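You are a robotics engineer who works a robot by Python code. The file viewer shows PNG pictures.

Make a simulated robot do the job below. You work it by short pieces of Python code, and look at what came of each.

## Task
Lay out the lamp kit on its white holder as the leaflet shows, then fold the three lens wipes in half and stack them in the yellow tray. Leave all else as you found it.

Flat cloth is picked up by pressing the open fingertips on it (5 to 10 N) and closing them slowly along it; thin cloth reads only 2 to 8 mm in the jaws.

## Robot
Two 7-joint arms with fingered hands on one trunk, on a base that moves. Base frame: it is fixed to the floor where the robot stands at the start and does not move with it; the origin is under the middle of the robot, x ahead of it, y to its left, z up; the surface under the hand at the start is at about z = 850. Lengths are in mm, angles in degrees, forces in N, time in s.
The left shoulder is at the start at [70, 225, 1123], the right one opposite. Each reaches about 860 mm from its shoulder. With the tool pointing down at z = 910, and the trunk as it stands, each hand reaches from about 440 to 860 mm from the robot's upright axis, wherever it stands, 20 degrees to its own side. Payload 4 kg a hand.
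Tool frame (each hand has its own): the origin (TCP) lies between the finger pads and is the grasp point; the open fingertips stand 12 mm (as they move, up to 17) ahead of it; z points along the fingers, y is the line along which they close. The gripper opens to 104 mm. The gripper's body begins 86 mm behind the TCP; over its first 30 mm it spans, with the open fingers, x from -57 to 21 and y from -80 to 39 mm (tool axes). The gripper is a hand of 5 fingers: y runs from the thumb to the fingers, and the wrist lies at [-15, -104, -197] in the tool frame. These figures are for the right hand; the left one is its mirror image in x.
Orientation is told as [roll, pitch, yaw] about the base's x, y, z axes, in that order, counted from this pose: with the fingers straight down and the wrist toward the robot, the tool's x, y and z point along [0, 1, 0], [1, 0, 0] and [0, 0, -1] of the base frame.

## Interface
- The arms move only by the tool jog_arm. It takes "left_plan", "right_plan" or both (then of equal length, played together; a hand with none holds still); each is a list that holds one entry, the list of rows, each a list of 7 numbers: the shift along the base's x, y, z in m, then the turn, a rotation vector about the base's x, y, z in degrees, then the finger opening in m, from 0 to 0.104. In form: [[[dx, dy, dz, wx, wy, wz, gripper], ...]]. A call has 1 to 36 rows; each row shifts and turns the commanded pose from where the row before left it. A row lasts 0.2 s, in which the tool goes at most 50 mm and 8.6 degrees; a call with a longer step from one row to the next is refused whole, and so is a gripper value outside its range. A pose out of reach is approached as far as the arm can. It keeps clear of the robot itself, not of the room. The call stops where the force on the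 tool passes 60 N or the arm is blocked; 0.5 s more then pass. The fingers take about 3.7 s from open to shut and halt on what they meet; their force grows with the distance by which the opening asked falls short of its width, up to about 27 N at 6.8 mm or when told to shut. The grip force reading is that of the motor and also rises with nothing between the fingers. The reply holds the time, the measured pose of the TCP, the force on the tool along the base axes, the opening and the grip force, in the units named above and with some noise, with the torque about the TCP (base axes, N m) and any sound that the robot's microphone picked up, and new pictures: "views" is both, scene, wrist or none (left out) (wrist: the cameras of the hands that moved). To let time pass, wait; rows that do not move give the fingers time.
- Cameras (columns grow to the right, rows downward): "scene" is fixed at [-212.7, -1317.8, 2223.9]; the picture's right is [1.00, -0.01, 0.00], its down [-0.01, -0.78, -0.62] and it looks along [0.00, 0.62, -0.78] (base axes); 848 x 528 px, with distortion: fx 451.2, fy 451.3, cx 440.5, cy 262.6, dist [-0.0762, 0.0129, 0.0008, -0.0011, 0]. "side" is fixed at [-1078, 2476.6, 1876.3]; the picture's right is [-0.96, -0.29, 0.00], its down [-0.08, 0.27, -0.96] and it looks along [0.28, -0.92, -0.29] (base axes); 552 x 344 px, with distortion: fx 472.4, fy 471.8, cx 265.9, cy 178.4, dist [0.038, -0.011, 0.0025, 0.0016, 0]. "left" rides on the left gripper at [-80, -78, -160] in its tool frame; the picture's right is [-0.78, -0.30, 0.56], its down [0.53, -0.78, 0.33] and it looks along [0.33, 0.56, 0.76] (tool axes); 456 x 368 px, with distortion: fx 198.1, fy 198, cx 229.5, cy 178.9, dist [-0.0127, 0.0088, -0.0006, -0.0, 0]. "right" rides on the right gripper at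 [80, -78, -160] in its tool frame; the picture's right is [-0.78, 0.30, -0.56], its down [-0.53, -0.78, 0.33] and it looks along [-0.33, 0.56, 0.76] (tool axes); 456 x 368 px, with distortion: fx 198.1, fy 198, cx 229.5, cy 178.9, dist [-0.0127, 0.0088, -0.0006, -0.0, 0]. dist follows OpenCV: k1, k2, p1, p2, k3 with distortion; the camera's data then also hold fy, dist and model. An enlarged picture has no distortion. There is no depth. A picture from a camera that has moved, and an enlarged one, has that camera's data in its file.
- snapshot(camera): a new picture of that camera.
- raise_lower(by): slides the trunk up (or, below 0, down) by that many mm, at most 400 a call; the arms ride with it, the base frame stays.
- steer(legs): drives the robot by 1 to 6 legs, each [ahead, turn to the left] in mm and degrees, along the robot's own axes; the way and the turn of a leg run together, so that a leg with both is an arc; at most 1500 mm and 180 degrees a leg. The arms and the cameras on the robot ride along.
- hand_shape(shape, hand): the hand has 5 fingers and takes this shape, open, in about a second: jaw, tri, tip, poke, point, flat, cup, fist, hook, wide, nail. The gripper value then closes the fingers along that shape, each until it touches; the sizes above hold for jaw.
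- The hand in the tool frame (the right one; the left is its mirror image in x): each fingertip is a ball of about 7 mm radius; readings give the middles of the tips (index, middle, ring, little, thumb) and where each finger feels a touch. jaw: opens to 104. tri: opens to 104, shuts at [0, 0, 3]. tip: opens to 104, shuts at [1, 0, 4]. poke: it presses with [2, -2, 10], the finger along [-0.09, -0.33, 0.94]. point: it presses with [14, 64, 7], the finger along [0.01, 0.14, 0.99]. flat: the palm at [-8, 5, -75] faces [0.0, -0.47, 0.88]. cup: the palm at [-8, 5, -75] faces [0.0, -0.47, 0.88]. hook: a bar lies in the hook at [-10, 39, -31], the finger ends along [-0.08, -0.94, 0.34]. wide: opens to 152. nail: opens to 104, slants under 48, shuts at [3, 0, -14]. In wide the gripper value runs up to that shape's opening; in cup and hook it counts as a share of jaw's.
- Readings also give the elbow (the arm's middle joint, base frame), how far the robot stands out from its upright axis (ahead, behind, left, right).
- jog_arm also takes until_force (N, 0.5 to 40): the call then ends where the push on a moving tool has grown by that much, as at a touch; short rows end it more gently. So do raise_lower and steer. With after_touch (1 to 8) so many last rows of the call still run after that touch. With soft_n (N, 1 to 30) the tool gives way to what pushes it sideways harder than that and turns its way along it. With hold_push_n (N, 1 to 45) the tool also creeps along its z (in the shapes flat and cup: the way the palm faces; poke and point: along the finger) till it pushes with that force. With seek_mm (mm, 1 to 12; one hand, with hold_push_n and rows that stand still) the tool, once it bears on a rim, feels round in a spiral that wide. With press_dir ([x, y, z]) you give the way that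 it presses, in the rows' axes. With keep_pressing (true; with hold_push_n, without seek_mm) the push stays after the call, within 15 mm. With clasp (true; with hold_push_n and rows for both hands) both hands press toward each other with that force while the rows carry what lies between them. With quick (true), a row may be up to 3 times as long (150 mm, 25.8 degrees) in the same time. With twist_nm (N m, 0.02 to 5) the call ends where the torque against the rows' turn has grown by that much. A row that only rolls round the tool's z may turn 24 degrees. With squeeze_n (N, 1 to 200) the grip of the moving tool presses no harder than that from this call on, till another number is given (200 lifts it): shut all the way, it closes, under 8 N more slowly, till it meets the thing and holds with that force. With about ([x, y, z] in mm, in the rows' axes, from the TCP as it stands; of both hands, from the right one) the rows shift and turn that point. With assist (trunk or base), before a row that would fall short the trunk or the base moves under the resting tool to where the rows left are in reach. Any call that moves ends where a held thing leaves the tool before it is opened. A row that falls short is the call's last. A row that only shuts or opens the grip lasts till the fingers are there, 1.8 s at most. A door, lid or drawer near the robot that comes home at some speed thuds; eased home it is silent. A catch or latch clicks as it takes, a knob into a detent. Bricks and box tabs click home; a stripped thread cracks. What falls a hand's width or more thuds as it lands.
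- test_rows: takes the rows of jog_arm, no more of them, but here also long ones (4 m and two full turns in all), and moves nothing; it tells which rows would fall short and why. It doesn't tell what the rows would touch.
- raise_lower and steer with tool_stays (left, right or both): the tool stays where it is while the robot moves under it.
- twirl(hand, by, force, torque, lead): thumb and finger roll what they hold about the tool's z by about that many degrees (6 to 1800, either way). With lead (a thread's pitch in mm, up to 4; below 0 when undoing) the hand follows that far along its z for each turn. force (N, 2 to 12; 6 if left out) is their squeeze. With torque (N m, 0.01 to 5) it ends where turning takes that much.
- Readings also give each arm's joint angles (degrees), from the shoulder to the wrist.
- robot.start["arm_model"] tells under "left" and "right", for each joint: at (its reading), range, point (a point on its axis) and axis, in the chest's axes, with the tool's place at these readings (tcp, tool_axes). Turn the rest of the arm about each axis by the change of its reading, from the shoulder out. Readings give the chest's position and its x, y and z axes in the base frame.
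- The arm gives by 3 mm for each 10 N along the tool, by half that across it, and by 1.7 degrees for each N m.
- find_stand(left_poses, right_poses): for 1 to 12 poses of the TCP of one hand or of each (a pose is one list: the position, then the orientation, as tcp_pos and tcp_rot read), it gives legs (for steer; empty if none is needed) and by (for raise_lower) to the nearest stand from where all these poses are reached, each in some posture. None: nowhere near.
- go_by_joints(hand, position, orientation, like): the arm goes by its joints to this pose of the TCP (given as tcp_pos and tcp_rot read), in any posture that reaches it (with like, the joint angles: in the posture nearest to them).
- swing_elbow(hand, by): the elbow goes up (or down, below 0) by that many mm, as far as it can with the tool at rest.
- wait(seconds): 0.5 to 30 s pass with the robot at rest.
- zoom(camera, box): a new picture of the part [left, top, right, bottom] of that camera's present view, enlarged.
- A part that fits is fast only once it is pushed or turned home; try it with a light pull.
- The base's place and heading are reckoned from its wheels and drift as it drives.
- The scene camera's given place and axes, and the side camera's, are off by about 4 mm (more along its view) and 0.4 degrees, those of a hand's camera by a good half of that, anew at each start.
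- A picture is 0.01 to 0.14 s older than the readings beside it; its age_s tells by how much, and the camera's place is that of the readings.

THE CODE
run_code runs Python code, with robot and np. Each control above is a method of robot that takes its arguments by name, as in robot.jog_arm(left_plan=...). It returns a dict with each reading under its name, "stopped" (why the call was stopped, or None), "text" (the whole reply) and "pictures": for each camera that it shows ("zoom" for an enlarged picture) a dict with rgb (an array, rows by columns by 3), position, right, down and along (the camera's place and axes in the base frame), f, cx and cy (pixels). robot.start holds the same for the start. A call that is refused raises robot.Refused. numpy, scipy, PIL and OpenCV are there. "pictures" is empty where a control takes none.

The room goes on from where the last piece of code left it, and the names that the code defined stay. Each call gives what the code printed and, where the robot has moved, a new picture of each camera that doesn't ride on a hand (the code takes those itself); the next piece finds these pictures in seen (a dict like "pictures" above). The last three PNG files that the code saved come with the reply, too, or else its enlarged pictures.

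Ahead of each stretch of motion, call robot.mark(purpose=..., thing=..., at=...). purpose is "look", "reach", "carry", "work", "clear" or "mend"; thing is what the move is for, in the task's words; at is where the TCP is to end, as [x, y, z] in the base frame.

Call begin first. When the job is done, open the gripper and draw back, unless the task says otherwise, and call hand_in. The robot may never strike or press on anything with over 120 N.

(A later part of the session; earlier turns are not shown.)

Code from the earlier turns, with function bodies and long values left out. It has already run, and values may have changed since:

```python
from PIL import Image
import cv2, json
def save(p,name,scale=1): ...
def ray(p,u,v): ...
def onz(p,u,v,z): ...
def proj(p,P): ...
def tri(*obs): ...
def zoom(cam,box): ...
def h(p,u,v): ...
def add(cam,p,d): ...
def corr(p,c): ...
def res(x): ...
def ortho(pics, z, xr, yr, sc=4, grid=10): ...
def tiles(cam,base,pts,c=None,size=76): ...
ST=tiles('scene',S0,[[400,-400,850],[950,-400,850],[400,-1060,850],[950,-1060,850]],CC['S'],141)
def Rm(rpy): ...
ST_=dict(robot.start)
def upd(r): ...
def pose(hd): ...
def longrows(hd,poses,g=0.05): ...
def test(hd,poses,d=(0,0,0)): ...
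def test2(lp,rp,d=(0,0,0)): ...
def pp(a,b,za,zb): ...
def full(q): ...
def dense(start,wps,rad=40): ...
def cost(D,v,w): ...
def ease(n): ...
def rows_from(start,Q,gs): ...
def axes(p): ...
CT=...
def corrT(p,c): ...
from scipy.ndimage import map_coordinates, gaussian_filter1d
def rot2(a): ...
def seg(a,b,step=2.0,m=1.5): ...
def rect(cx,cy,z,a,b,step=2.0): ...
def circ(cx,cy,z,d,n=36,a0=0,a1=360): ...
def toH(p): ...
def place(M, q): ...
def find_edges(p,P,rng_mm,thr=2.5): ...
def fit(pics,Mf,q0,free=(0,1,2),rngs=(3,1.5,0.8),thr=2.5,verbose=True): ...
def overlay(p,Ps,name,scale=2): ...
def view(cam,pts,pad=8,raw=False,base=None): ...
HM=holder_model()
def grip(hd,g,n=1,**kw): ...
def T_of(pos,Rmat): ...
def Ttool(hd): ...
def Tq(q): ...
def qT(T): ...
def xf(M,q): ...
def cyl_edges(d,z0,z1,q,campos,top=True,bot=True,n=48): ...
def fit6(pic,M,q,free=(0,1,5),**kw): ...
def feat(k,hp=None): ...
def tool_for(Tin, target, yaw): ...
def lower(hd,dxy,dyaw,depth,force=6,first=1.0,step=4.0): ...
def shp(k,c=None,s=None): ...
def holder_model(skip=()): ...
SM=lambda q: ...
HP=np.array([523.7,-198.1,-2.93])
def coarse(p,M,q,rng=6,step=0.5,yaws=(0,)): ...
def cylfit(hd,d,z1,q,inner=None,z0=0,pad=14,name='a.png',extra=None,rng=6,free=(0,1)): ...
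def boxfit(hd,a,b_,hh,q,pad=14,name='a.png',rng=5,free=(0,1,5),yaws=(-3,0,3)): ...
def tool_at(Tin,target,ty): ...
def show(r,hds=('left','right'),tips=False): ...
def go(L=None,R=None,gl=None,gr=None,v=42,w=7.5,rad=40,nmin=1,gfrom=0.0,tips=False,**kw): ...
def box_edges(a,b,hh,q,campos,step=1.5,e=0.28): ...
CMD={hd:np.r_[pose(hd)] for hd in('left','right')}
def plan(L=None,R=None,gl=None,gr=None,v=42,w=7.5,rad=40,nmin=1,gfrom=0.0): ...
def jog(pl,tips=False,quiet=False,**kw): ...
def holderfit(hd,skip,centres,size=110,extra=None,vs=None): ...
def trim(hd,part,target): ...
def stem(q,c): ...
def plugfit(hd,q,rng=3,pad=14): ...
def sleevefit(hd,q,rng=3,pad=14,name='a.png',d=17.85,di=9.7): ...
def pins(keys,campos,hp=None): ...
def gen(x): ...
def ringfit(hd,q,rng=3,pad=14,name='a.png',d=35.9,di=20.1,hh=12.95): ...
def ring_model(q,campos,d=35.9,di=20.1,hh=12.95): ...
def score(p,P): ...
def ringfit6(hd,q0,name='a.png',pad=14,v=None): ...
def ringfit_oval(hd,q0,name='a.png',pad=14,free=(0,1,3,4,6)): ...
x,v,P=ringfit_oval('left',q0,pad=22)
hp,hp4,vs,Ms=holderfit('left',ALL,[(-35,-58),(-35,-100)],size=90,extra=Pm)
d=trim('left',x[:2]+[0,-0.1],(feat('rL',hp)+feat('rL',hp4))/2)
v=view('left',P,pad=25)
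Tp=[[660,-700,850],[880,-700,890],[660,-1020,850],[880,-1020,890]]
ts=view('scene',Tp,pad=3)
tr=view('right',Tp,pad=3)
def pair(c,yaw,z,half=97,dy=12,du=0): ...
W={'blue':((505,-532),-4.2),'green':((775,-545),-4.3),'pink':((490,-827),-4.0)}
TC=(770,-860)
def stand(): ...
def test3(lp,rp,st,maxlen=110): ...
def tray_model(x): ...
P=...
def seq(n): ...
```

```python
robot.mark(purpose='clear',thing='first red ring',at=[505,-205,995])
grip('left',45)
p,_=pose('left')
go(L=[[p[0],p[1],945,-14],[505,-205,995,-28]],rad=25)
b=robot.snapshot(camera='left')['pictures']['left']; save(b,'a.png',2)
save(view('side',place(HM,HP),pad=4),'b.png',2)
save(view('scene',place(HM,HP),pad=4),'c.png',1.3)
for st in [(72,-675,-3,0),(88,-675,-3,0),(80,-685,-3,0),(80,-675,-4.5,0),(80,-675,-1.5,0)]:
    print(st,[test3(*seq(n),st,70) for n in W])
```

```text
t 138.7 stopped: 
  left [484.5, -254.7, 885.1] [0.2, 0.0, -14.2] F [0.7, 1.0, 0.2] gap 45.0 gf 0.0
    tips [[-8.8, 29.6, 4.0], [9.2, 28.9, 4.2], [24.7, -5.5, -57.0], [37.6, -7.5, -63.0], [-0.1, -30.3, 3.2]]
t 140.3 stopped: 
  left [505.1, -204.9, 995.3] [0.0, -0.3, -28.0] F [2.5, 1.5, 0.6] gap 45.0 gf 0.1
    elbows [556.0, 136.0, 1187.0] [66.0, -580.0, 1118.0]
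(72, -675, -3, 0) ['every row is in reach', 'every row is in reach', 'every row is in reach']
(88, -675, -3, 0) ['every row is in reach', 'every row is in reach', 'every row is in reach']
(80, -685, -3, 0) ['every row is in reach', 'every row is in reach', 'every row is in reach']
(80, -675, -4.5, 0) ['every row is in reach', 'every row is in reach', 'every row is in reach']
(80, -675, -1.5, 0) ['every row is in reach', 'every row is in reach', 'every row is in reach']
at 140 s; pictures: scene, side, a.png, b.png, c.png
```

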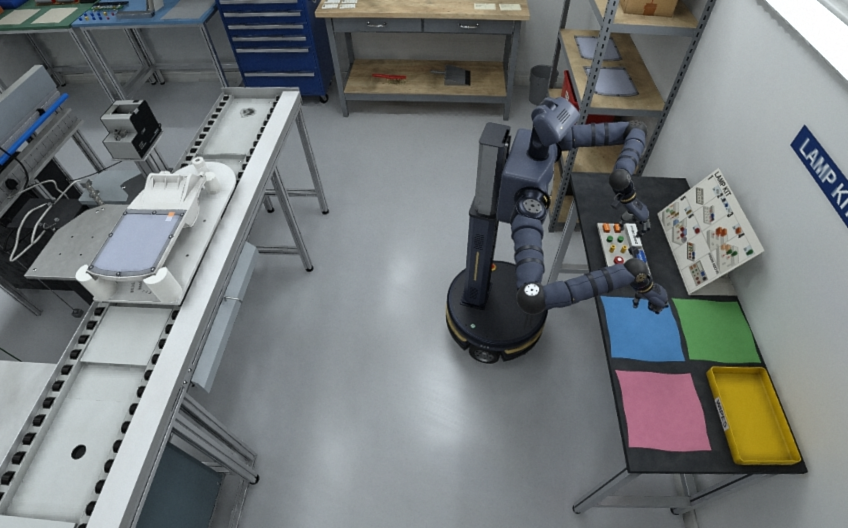

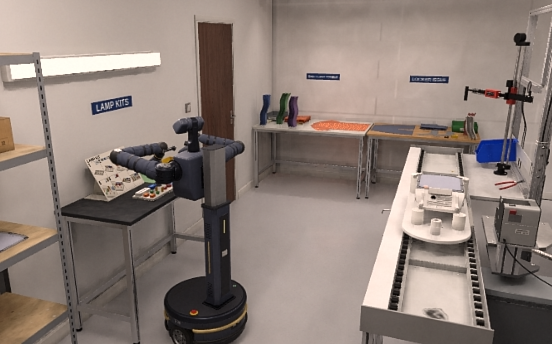

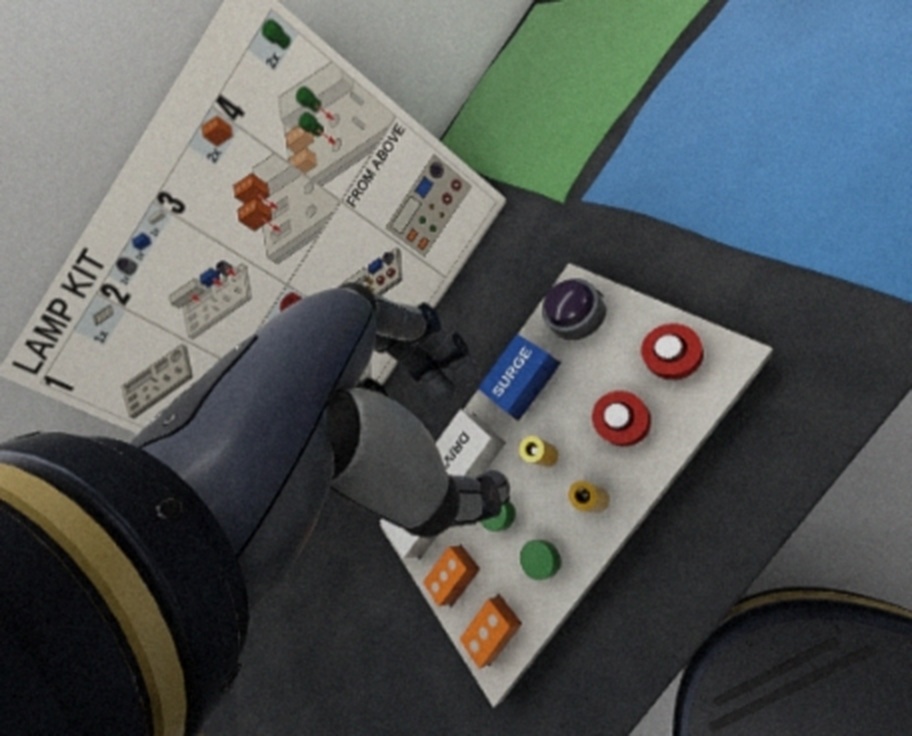

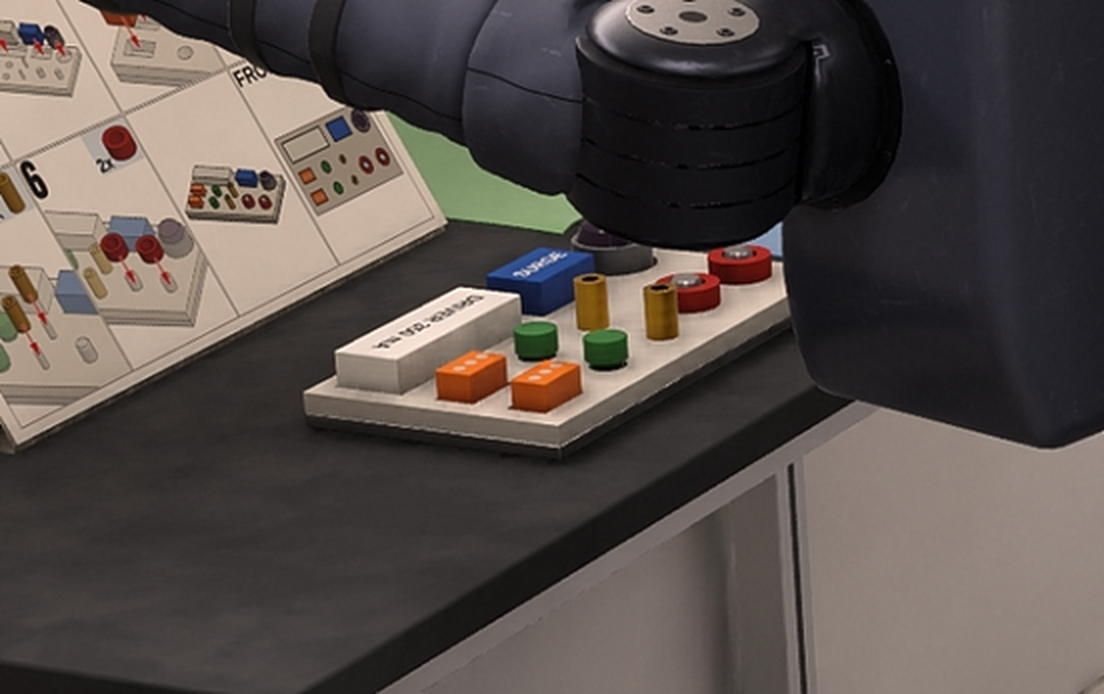

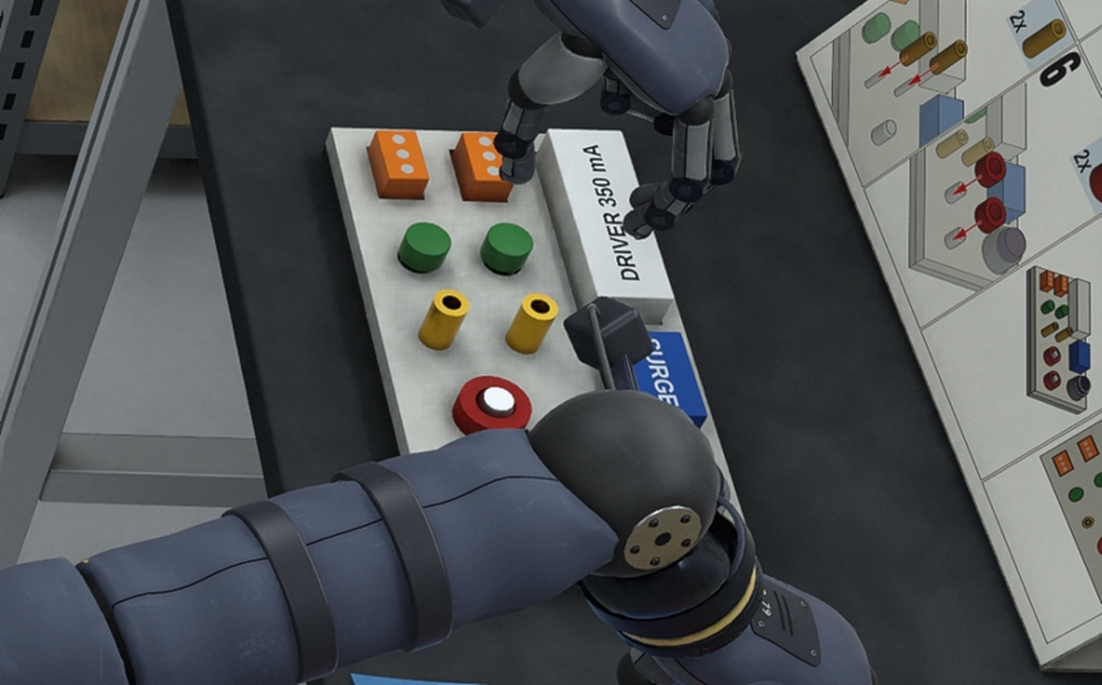

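```python
cx,cy,cth=stand(); dx,dy=80-cx,-678-cy; hdg=np.degrees(np.arctan2(dy,dx))
robot.mark(purpose='reach',thing='lens wipes',at=[497,-730,900])
r=upd(robot.steer(legs=[[0,float(hdg-cth)],[float(np.hypot(dx,dy)),0],[0,float(-3-hdg)]])); show(r); print(stand(),r['left_elbow'],r['right_elbow'])
CMD={hd:np.r_[pose(hd)] for hd in('left','right')}
Lp=corrT(robot.snapshot(camera='left')['pictures']['left'],CT['left']); save(Lp,'a.png',2)
Rp=corrT(robot.snapshot(camera='right')['pictures']['right'],CT['right']); save(Rp,'b.png',2)
```

```text
t 151.1 stopped: 
  left [501.4, -814.8, 995.1] [0.1, -0.2, -17.8] F [0.2, 1.8, -0.1] gap 45.0 gf 0.2
  right [523.4, -1141.4, 985.2] [0.1, 0.0, 2.0] F [-0.6, 1.8, -0.2] gap 44.5 gf 0.1
(66.6, -699.7, np.float64(-8.122810031487823)) [491.0, -470.0, 1187.0] [133.0, -1261.0, 1118.0]
at 151 s; pictures: scene, side, a.png, b.png
```

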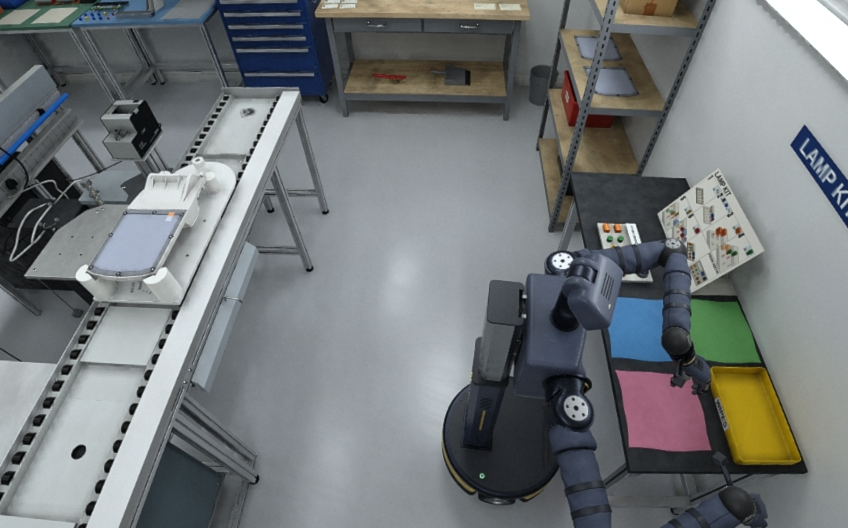

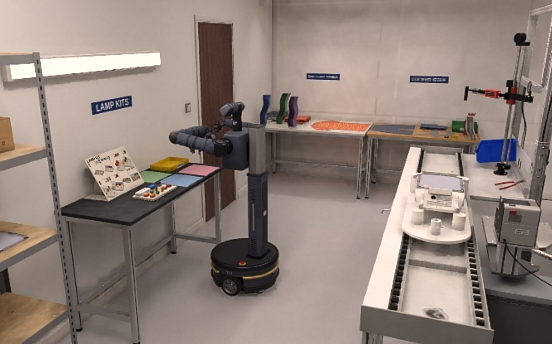

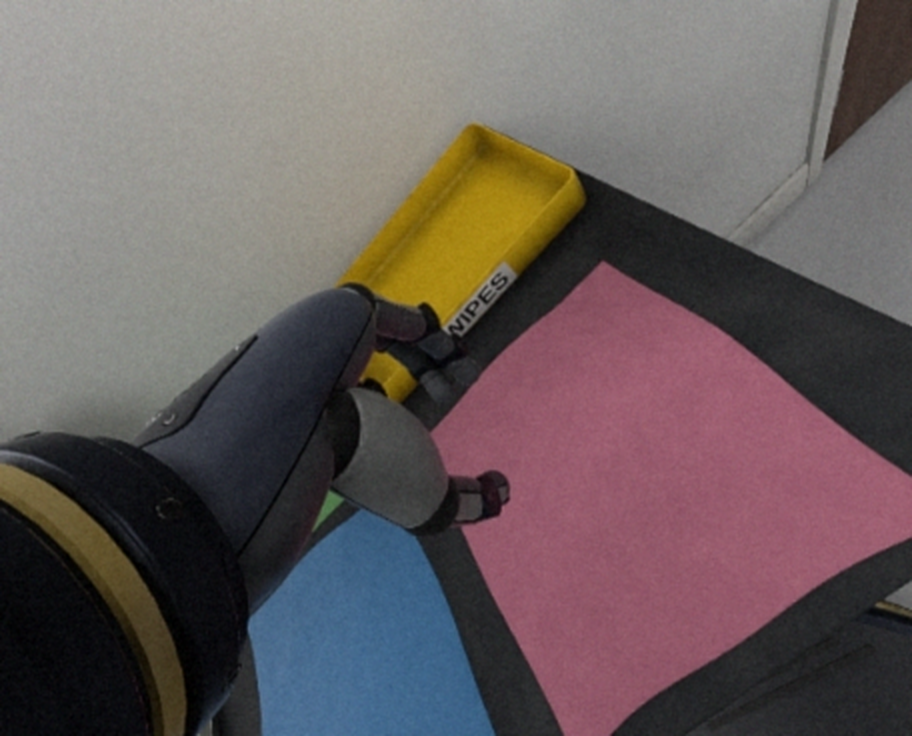

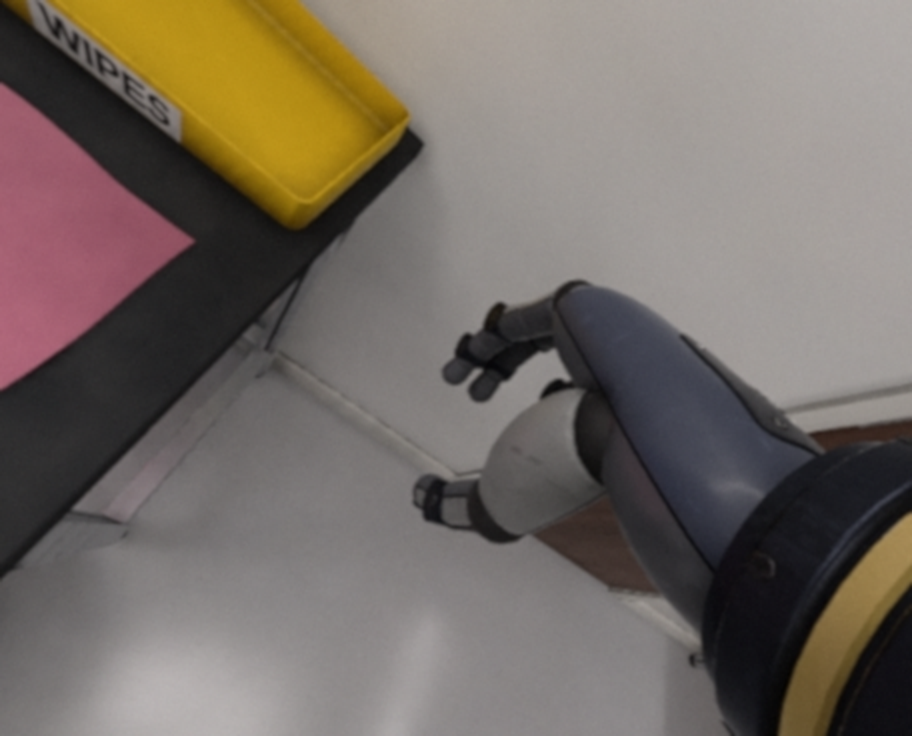

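```python
sc=2.0; xr=(330,950); yr=(-1060,-370)
O=ortho(ST,852,xr,yr,sc,grid=0)
hsv=cv2.cvtColor(O,cv2.COLOR_RGB2HSV)
def cmask(hsv,n):
    H_,S_,V_=[hsv[...,i].astype(int) for i in range(3)]
    m={'blue':(H_>95)&(H_<115)&(S_>110)&(V_>80),'green':(H_>45)&(H_<75)&(S_>70)&(V_>50),'pink':(H_>155)&(H_<178)&(S_>55)&(V_>80)}[n]
    return cv2.morphologyEx(m.astype(np.uint8),cv2.MORPH_OPEN,np.ones((3,3),np.uint8))
CON={};INFO={}
for n in W:
    m=cmask(hsv,n); c=max(cv2.findContours(m,cv2.RETR_EXTERNAL,cv2.CHAIN_APPROX_NONE)[0],key=cv2.contourArea)[:,0].astype(float)
    P=np.stack([xr[1]-c[:,1]/sc,yr[1]-c[:,0]/sc],1); P=gaussian_filter1d(P,2,axis=0,mode='wrap')
    T=np.roll(P,-3,0)-np.roll(P,3,0); T/=np.linalg.norm(T,axis=1,keepdims=True)
    CON[n]=np.c_[P,np.full(len(P),852.),T,np.zeros(len(P))][::8]
    mo=cv2.moments(c.astype(np.float32)); cen=np.array([xr[1]-mo['m01']/mo['m00']/sc,yr[1]-mo['m10']/mo['m00']/sc])
    Q=(P-cen)@rot2(-4); cor=[P[np.argmax(Q@np.array(s))] for s in((1,1),(1,-1),(-1,-1),(-1,1))]
    yaw=np.mean([np.degrees(np.arctan2(*(cor[0]-cor[3])[::-1])),np.degrees(np.arctan2(*(cor[1]-cor[2])[::-1]))])
    INFO[n]=(cen,yaw); print(n,cen,round(yaw,2),'area',round(mo['m00']/sc**2),np.array(cor).round(1).tolist())
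def tray_model(x):
    a,b,z=x[3],x[4],x[5]; M=[]
    for s_ in(1,-1):
        M+=[np.array([s_*a/2,t*b/2,z,0,1,0]) for t in np.linspace(-.88,.88,50)]+[np.array([t*a/2,s_*b/2,z,1,0,0]) for t in np.linspace(-.8,.8,30)]
    return place(np.array(M),x[:3])
c0=np.array([560.,-800.]); CM=np.r_[CON['pink'],CON['blue']]; CM[:,:2]-=c0
for nm,p in(('L',Lp),('R',Rp)):
    q=coarse(p,CM,np.array([*c0,0,0,0,0.]),rng=24,step=2,yaws=(-3,-1.5,0,1.5,3)); print(nm,q)
    q=fit([p],CM,[q[0],q[1],q[5]],rngs=(6,3,2))
    overlay(p,[place(CM,q)],'a.png' if nm=='L' else 'b.png')
    if nm=='L': qreg=q
```

```text
blue [ 507.73 -534.98] -4.29 area 62511 [[638.1, -416.4], [620.6, -665.9], [369.9, -646.6], [387.2, -398.2]]
green [ 777.55 -548.51] -4.4 area 62602 [[907.6, -430.9], [890.6, -679.4], [639.4, -660.1], [657.0, -411.6]]
pink [ 493.13 -830.27] -4.31 area 62479 [[624.1, -712.4], [606.3, -961.1], [355.4, -942.1], [371.7, -693.5]]
L [ 560. -800.    0.    0.    0.    0.]
fit [ 559.41 -799.78   -0.12] n 324 inl 171 med 0.28
code23:12: RuntimeWarning: invalid value encountered in cast
  w=np.round(uv+dx*Jx+dy*Jy).astype(int); ok=(w[:,0]>=0)&(w[:,0]<W_)&(w[:,1]>=0)&(w[:,1]<H_); w=w[ok]
R [ 562. -800.    0.    0.    0.    0.]
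fit [ 558.71 -798.89   -0.09] n 64 inl 53 med 0.01
at 151 s; pictures: a.png, b.png
```

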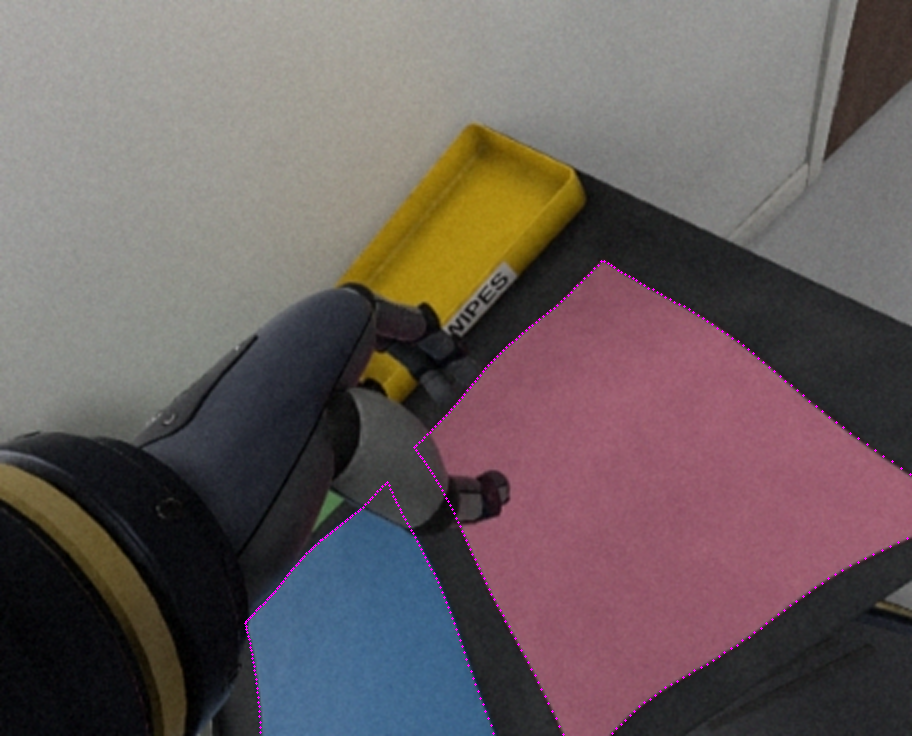

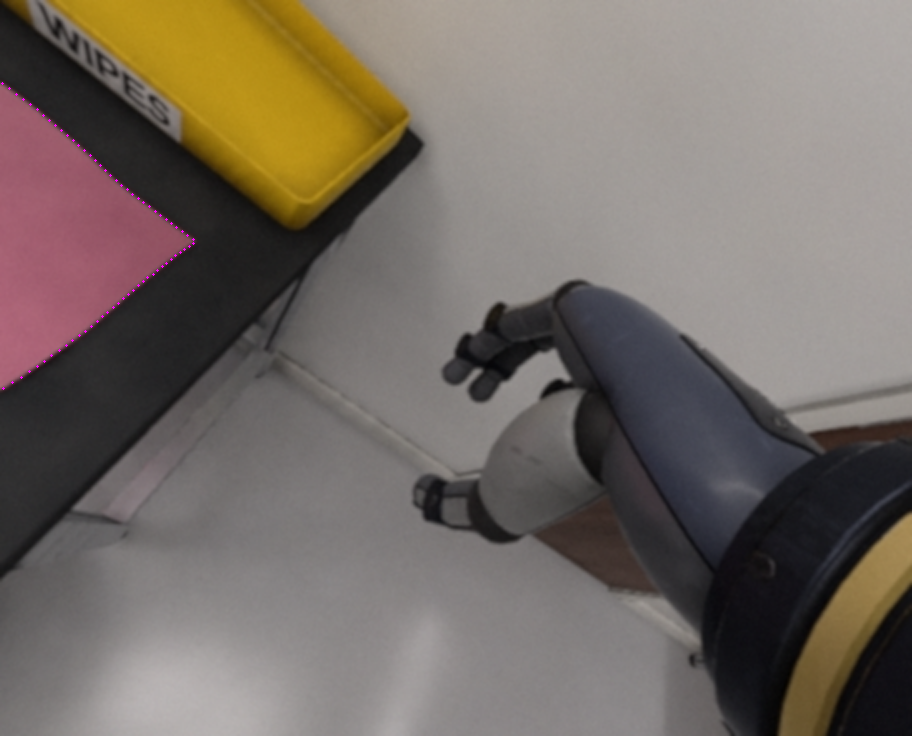

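```python
Tp=[[660,-700,850],[880,-700,890],[660,-1020,850],[880,-1020,890]]
tl=view('left',Tp,pad=3); tr=view('right',Tp,pad=3)
x=fit([ts,tl,tr],tray_model,[767,-861.5,-3.2,186,300,890],free=range(6),rngs=(4,2.5,1.5))
TRAY=x.copy(); overlay(ts,[tray_model(x)],'a.png',1.5); overlay(tr,[tray_model(x)],'b.png')
W={n:(INFO[n][0]+[-0.7,0.4],INFO[n][1]) for n in INFO}
TC=TRAY[:2]
st=(*stand(),0)
for n in W: print(n,test3(*seq(n),st,200))
```

```text
fit [ 768.1  -859.67   -2.86  188.44  300.18  886.81] n 316 inl 213 med 0.05
blue every row is in reach
green right hand would fall short: row 5 (row 5: the arm would meet the robot's body; short by 48.0 mm and 0.0 degrees; another posture of the arm reaches the last pose; with assist the robot looks for a place from which the rows a
pink every row is in reach
at 151 s; pictures: scene, side, a.png, b.png
```

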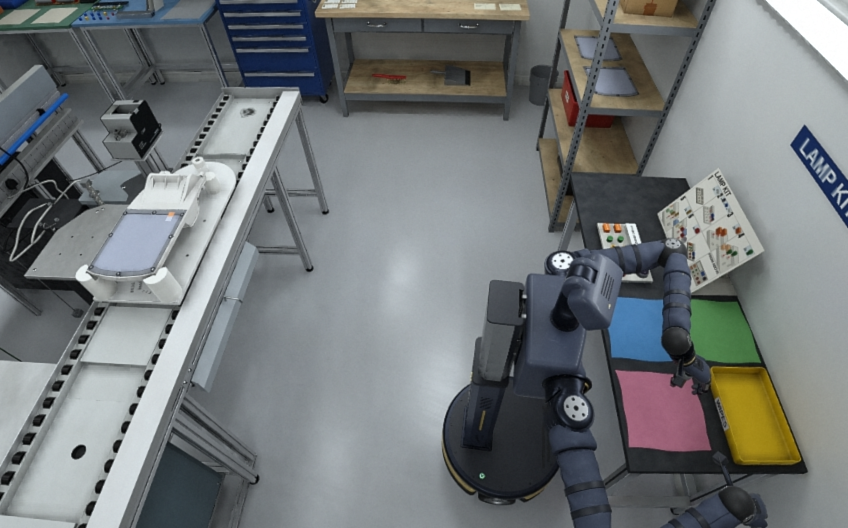

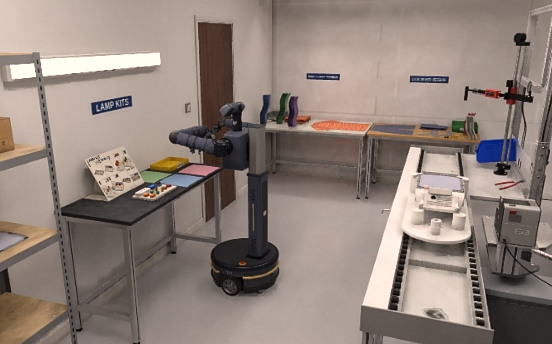

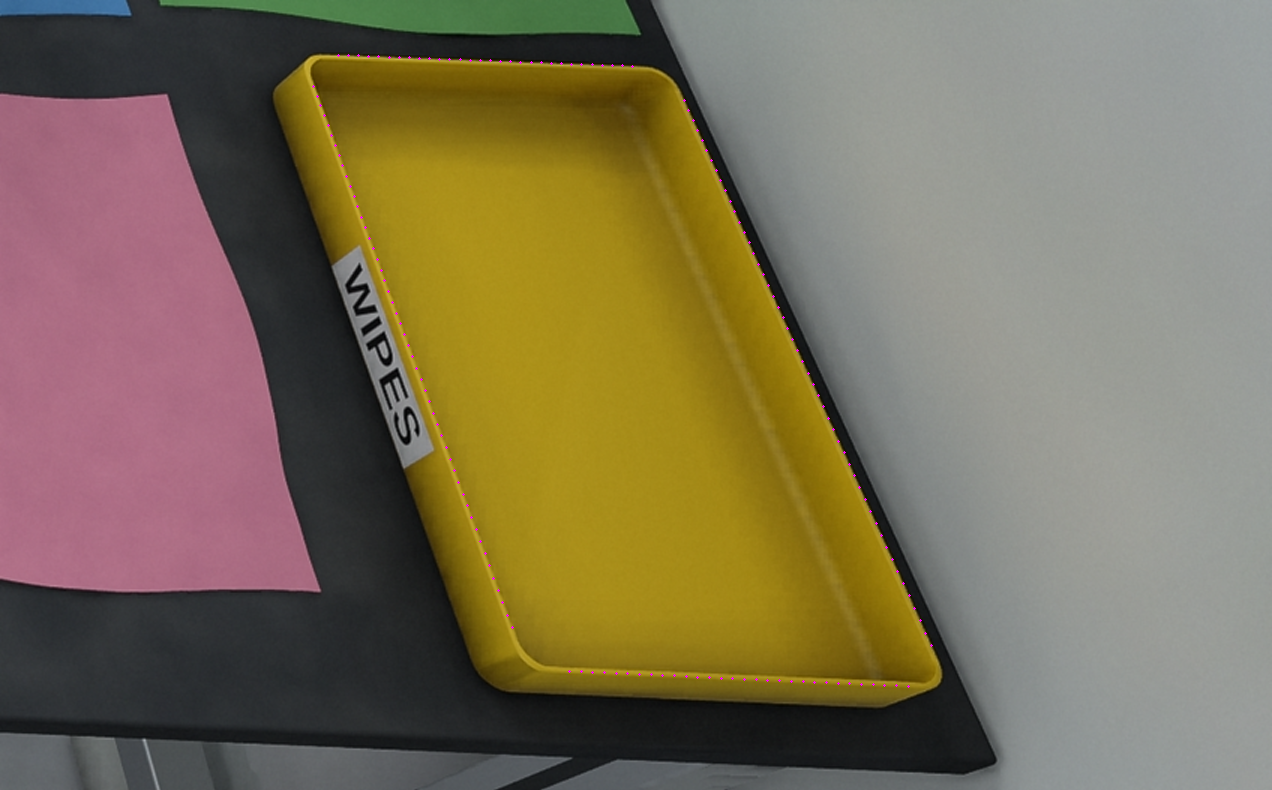

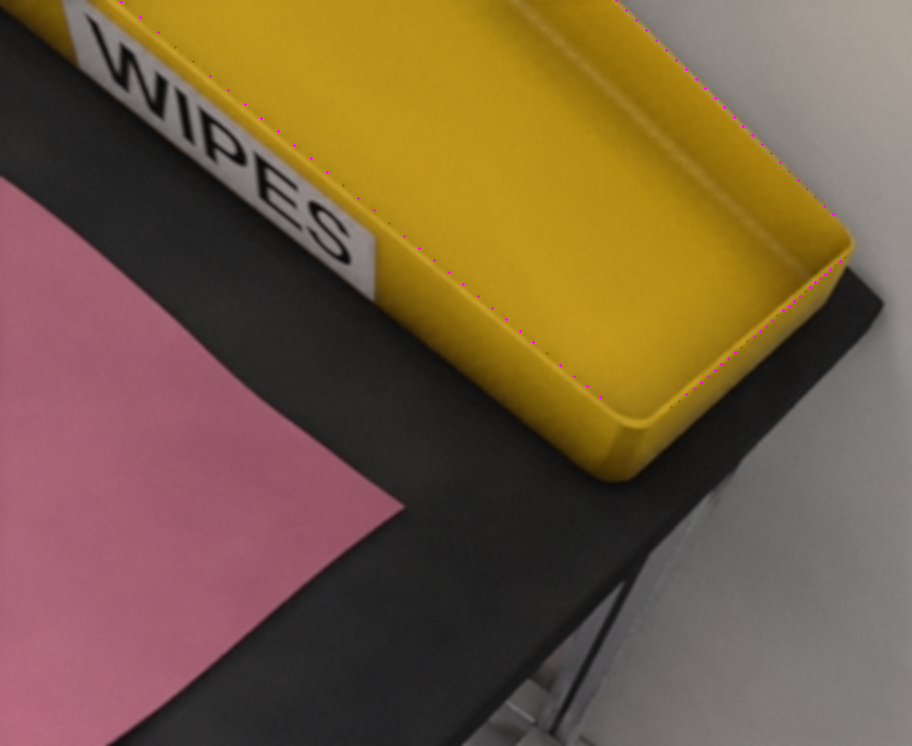

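```python
TC=np.array([766.8,-860.0]); TY=-2.9
def pinch_pts(n,half=97):
    c,y=W[n]; Q=(CON[n][:,:2]+[-0.7,0.4]-c)@rot2(y)
    mid=Q[np.abs(Q[:,0])<12]; vc=(mid[mid[:,1]>0,1].mean()+mid[mid[:,1]<0,1].mean())/2
    out=[]
    for s in(1,-1):
        vv=vc+s*half; e=Q[(np.abs(Q[:,1]-vv)<8)&(np.abs(Q[:,0])>100)]; uc=(e[e[:,0]>0,0].mean()+e[e[:,0]<0,0].mean())/2
        out.append(c+rot2(y)@[uc,vv])
    print(n,'side offset',round(vc,1),out); return out
PP={n:pinch_pts(n) for n in W}
DY=10
def two(cL,cR,z,yaw): return [*cL,z,yaw-DY],[*cR,z,yaw+DY]
n='pink'; yw=W[n][1]
a=two(*PP[n],910,yw); b_=two(*PP[n],866.5,yw)
robot.mark(purpose='reach',thing='pink lens wipe',at=[*PP[n][0],863])
go(L=[a[0],b_[0]],R=[a[1],b_[1]],gl=48,gr=48,rad=25,v=36,tips=True)
Lp=robot.snapshot(camera='left')['pictures']['left']; save(Lp,'a.png',2)
Rp=robot.snapshot(camera='right')['pictures']['right']; save(Rp,'b.png',2)
```

```text
blue side offset -1.8 [array([ 512.45, -439.52]), array([ 497.23, -632.92])]
green side offset -1.7 [array([ 782.3 , -452.93]), array([ 767.16, -646.33])]
pink side offset -1.8 [array([ 497.69, -734.79]), array([ 482.89, -928.22])]
t 153.4 stopped: 
  left [497.8, -734.7, 866.6] [-0.2, 0.0, -14.3] F [1.5, 1.4, 1.1] gap 47.0 gf 0.1
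    tips [[-8.8, 31.5, 4.7], [8.9, 30.9, 4.1], [25.2, -6.4, -55.8], [37.5, -8.4, -62.5], [-0.3, -32.7, 2.4]]
  right [483.1, -928.2, 866.1] [-0.2, -0.2, 5.7] F [-1.2, 0.2, 2.5] gap 47.1 gf 0.1
    tips [[7.8, 30.6, 3.8], [-8.3, 30.6, 3.9], [-25.2, -7.3, -54.7], [-36.1, -7.7, -62.2], [0.1, -32.1, 3.4]]
    elbows [486.0, -399.0, 1110.0] [236.0, -1228.0, 1058.0]
at 153 s; pictures: scene, side, a.png, b.png
```

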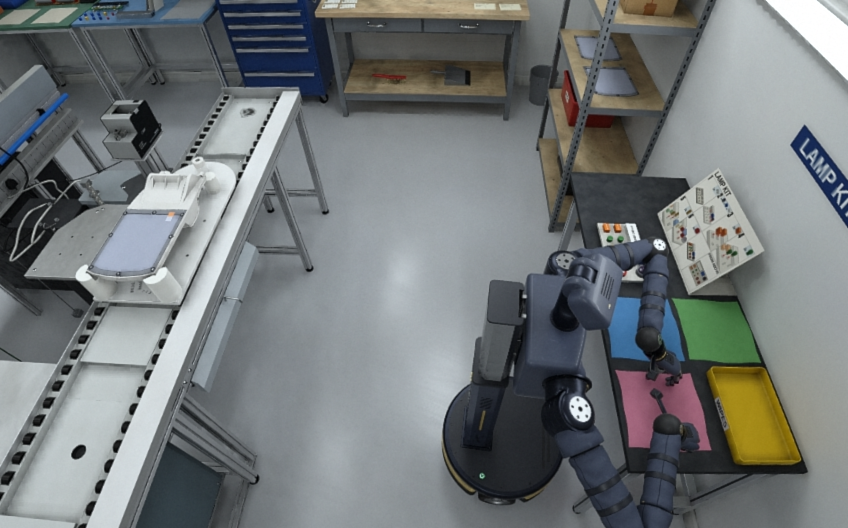

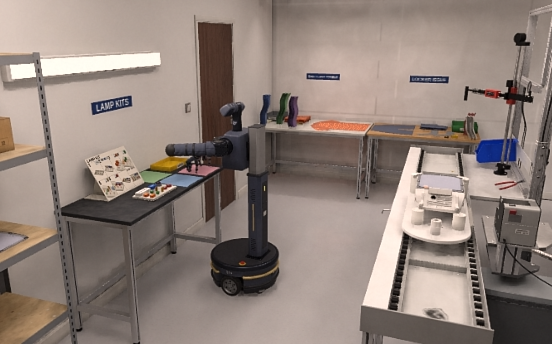

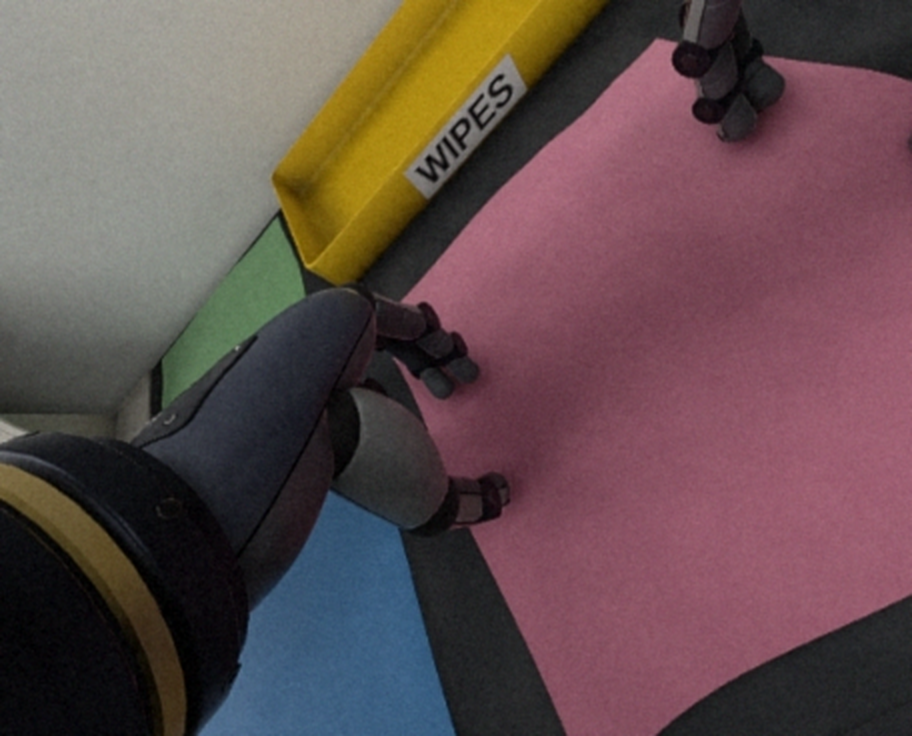

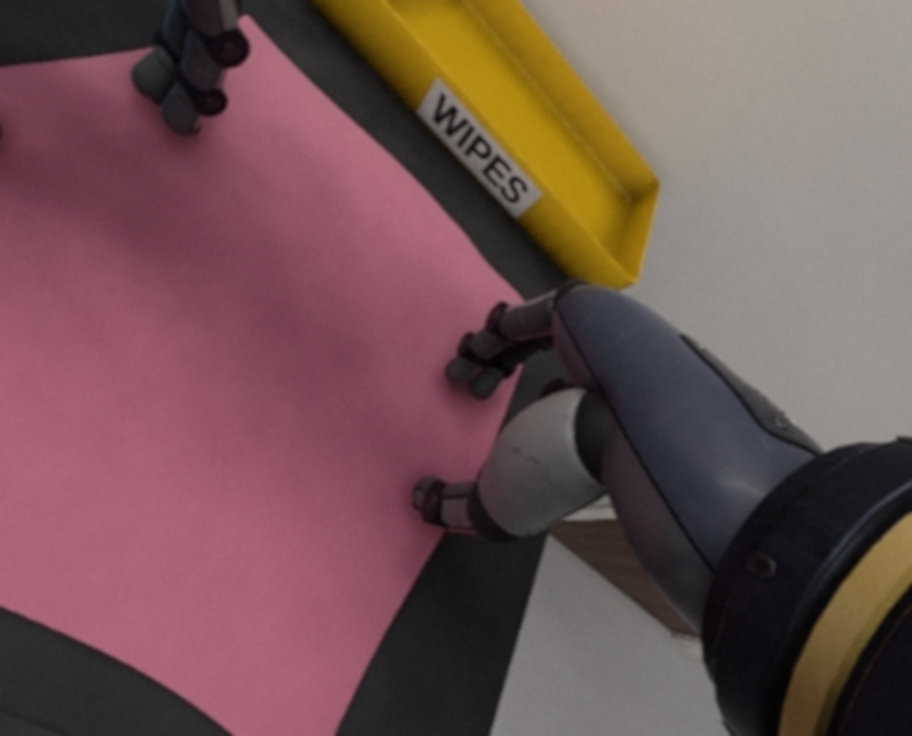

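```python
robot.mark(purpose='work',thing='pink lens wipe (pinch up its middle line)',at=[*PP[n][0],862])
def still(gs): return {'left_plan':[[[0,0,0,0,0,0,g/1000] for g in gs]],'right_plan':[[[0,0,0,0,0,0,g/1000] for g in gs]]}
r=jog(still([48]*5),tips=True,hold_push_n=7,keep_pressing=True,squeeze_n=200)
print(r['left_torque'],r['right_torque'])
```

```text
t 154.7 stopped: 
  left [497.8, -734.8, 862.5] [-0.2, -0.1, -14.3] F [1.5, 2.6, 7.8] gap 47.7 gf 0.0
    tips [[-8.8, 31.5, 4.7], [8.9, 30.9, 4.1], [25.2, -6.4, -55.8], [37.5, -8.4, -62.5], [-0.3, -32.7, 2.4]]
  right [482.5, -927.7, 862.6] [-0.2, -0.1, 5.8] F [-0.1, -1.1, 7.5] gap 47.6 gf 0.1
    tips [[7.8, 30.6, 3.8], [-8.3, 30.6, 3.9], [-25.2, -7.3, -54.7], [-36.1, -7.7, -62.2], [0.1, -32.1, 3.4]]
  extra left_still pressing with 7
  extra right_still pressing with 7
[-0.18, 0.26, -0.12] [0.04, 0.32, -0.08]
at 155 s; pictures: scene, side
```

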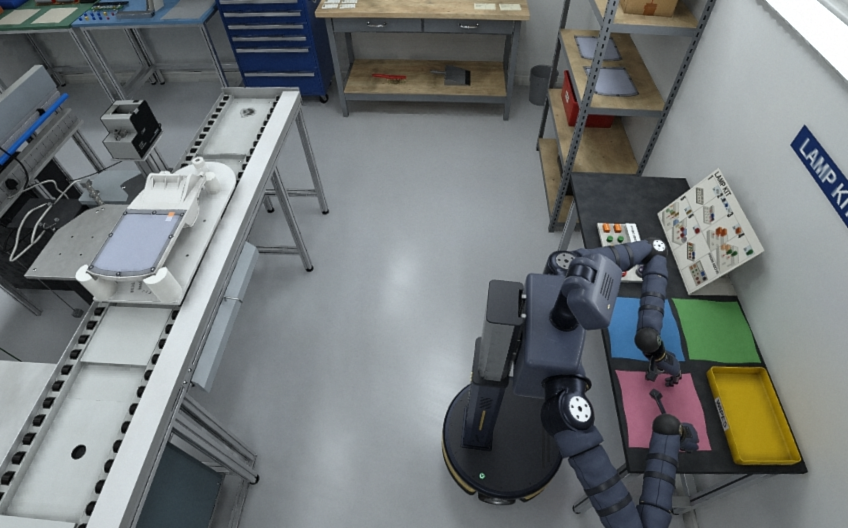

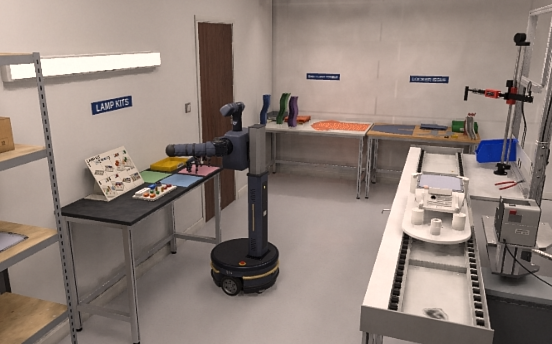

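```python
r=jog(still([44,40,36,32,28,24,20,16,0,0,0]),tips=True,hold_push_n=7,squeeze_n=200)
print(r['left_torque'],r['right_torque'])
Lp=corrT(robot.snapshot(camera='left')['pictures']['left'],CT['left']); overlay(Lp,[CON['pink']+[-.7,.4,0,0,0,0]],'a.png')
Rp=corrT(robot.snapshot(camera='right')['pictures']['right'],CT['right']); overlay(Rp,[CON['pink']+[-.7,.4,0,0,0,0]],'b.png')
s_=view('scene',CON['pink'],pad=10); overlay(s_,[CON['pink']],'c.png',1.4)
```

```text
t 156.0 stopped: stopped in row 2 (right hand): the held thing left the tool; the comma
  left [500.3, -735.7, 862.4] [-0.4, -0.5, -14.3] F [0.6, 1.6, 4.8] gap 36.7 gf 0.1
    tips [[-9.2, 27.9, 3.6], [9.3, 26.9, 4.0], [25.4, -6.1, -55.9], [35.7, -6.9, -62.9], [0.4, -24.3, 1.6]]
  right [483.9, -928.1, 862.6] [-0.2, -0.2, 5.8] F [-0.1, 0.7, 3.1] gap 37.8 gf 0.1
    tips [[9.0, 28.9, 4.8], [-8.9, 26.7, 4.0], [-23.7, -6.6, -55.1], [-36.1, -7.7, -62.2], [0.2, -24.4, 2.8]]
[-0.17, 0.19, -0.22] [-0.05, -0.06, -0.23]
at 156 s; pictures: scene, side, a.png, b.png, c.png
```

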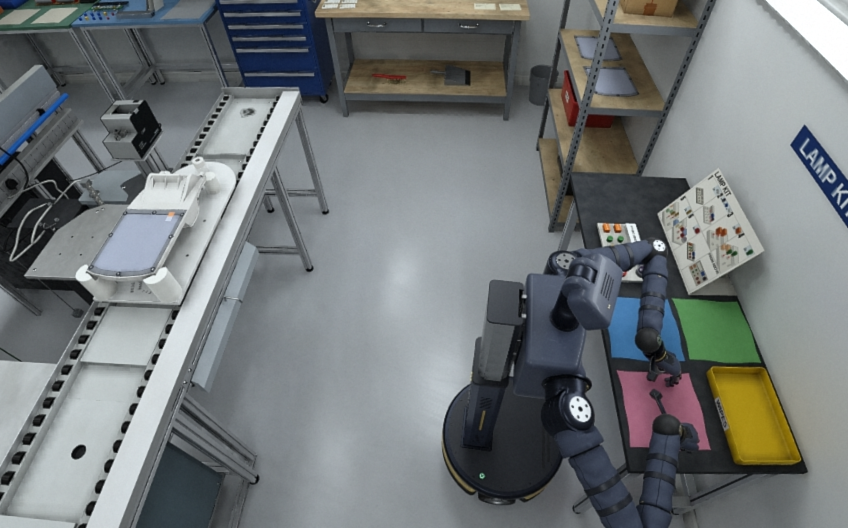

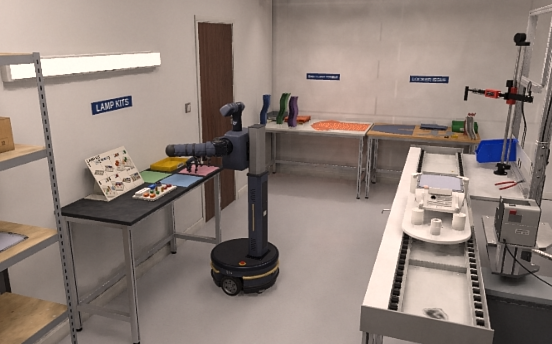

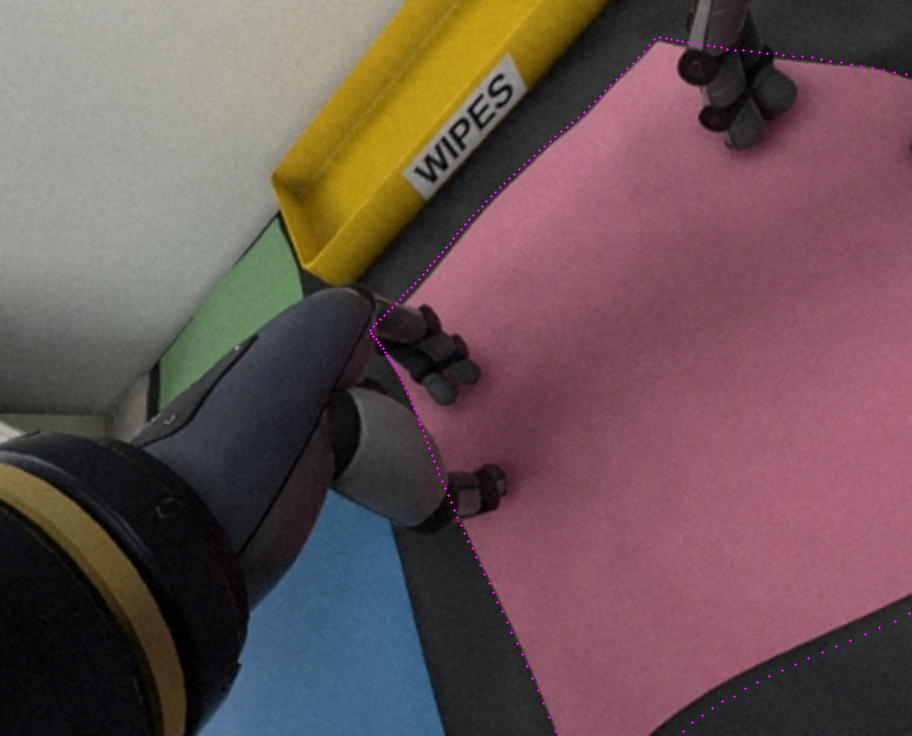

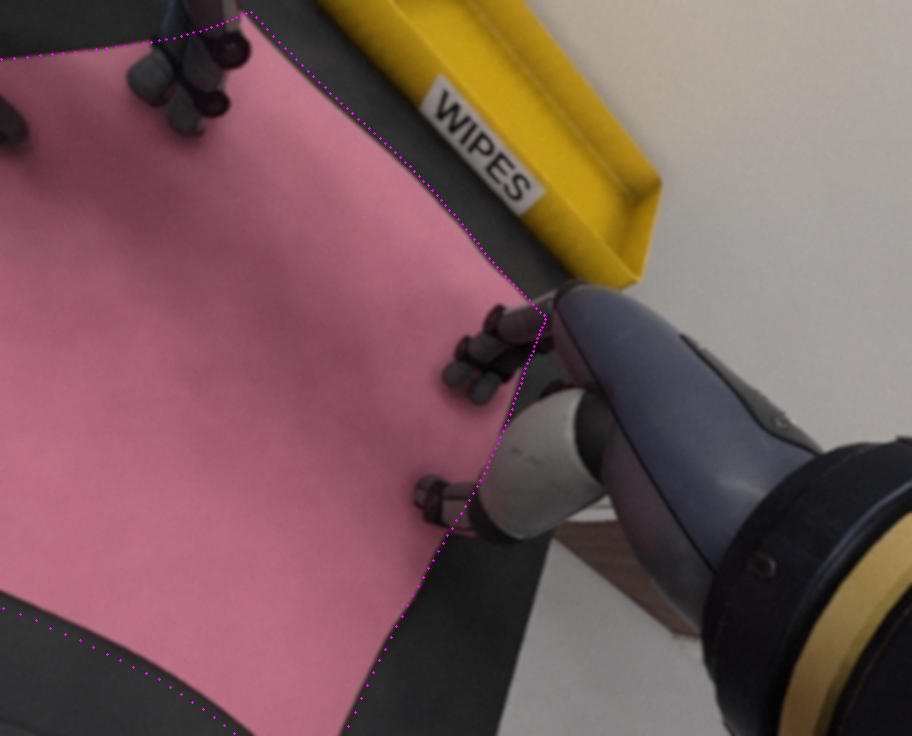

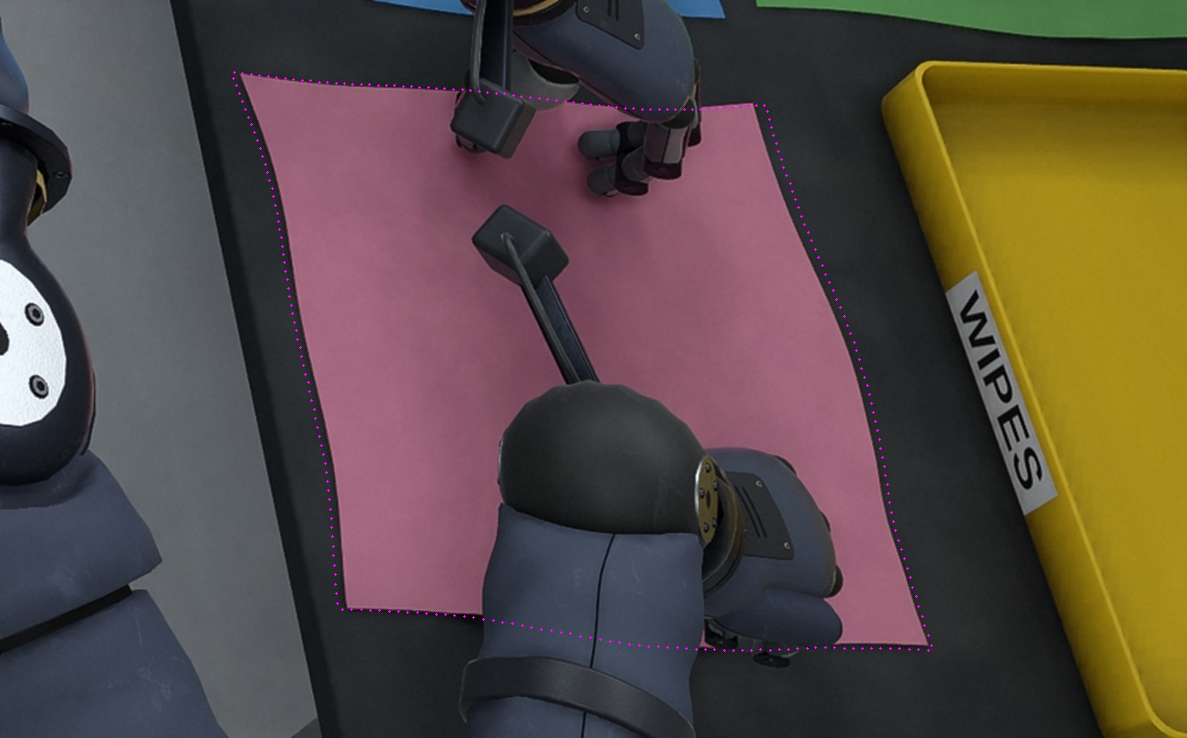

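```python
r=jog(still([0,0,0]),tips=True,hold_push_n=7,squeeze_n=200)
def clothviews(n,ref=None):
    ref=CON[n] if ref is None else ref
    Lp=corrT(robot.snapshot(camera='left')['pictures']['left'],CT['left']); Rp=corrT(robot.snapshot(camera='right')['pictures']['right'],CT['right'])
    Image.fromarray(cv2.resize(np.concatenate([Lp['rgb'],Rp['rgb']],1),None,fx=1.7,fy=1.7,interpolation=cv2.INTER_CUBIC)).save('a.png')
    s_=view('scene',ref,pad=12); overlay(s_,[CON[n]],'b.png',1.3)
    d_=view('side',ref,pad=10); save(d_,'c.png',1.8)
    return Lp,Rp,s_,d_
_=clothviews('pink')
```

```text
t 158.7 stopped: stopped in row 1 (left hand): the held thing left the tool; the comman
  left [499.0, -736.2, 862.0] [-0.4, -0.5, -14.3] F [0.9, 1.0, 4.8] gap 0.0 gf 0.0
    tips [[-9.9, 1.5, 3.9], [9.7, 5.9, 3.6], [25.8, -6.6, -54.8], [36.2, -8.5, -62.1], [0.8, -6.6, 3.6]]
    touch [None, None, None, None, [-2.4, -7.8, 9.3]]
  right [482.2, -927.9, 862.8] [-0.2, -0.2, 5.8] F [0.6, 1.1, 2.7] gap 37.5 gf 0.0
    tips [[8.6, 26.7, 4.0], [-8.9, 26.7, 4.0], [-24.4, -7.4, -54.6], [-36.1, -7.7, -62.2], [-0.4, -25.9, 2.7]]
at 159 s; pictures: scene, side, a.png, b.png, c.png
```

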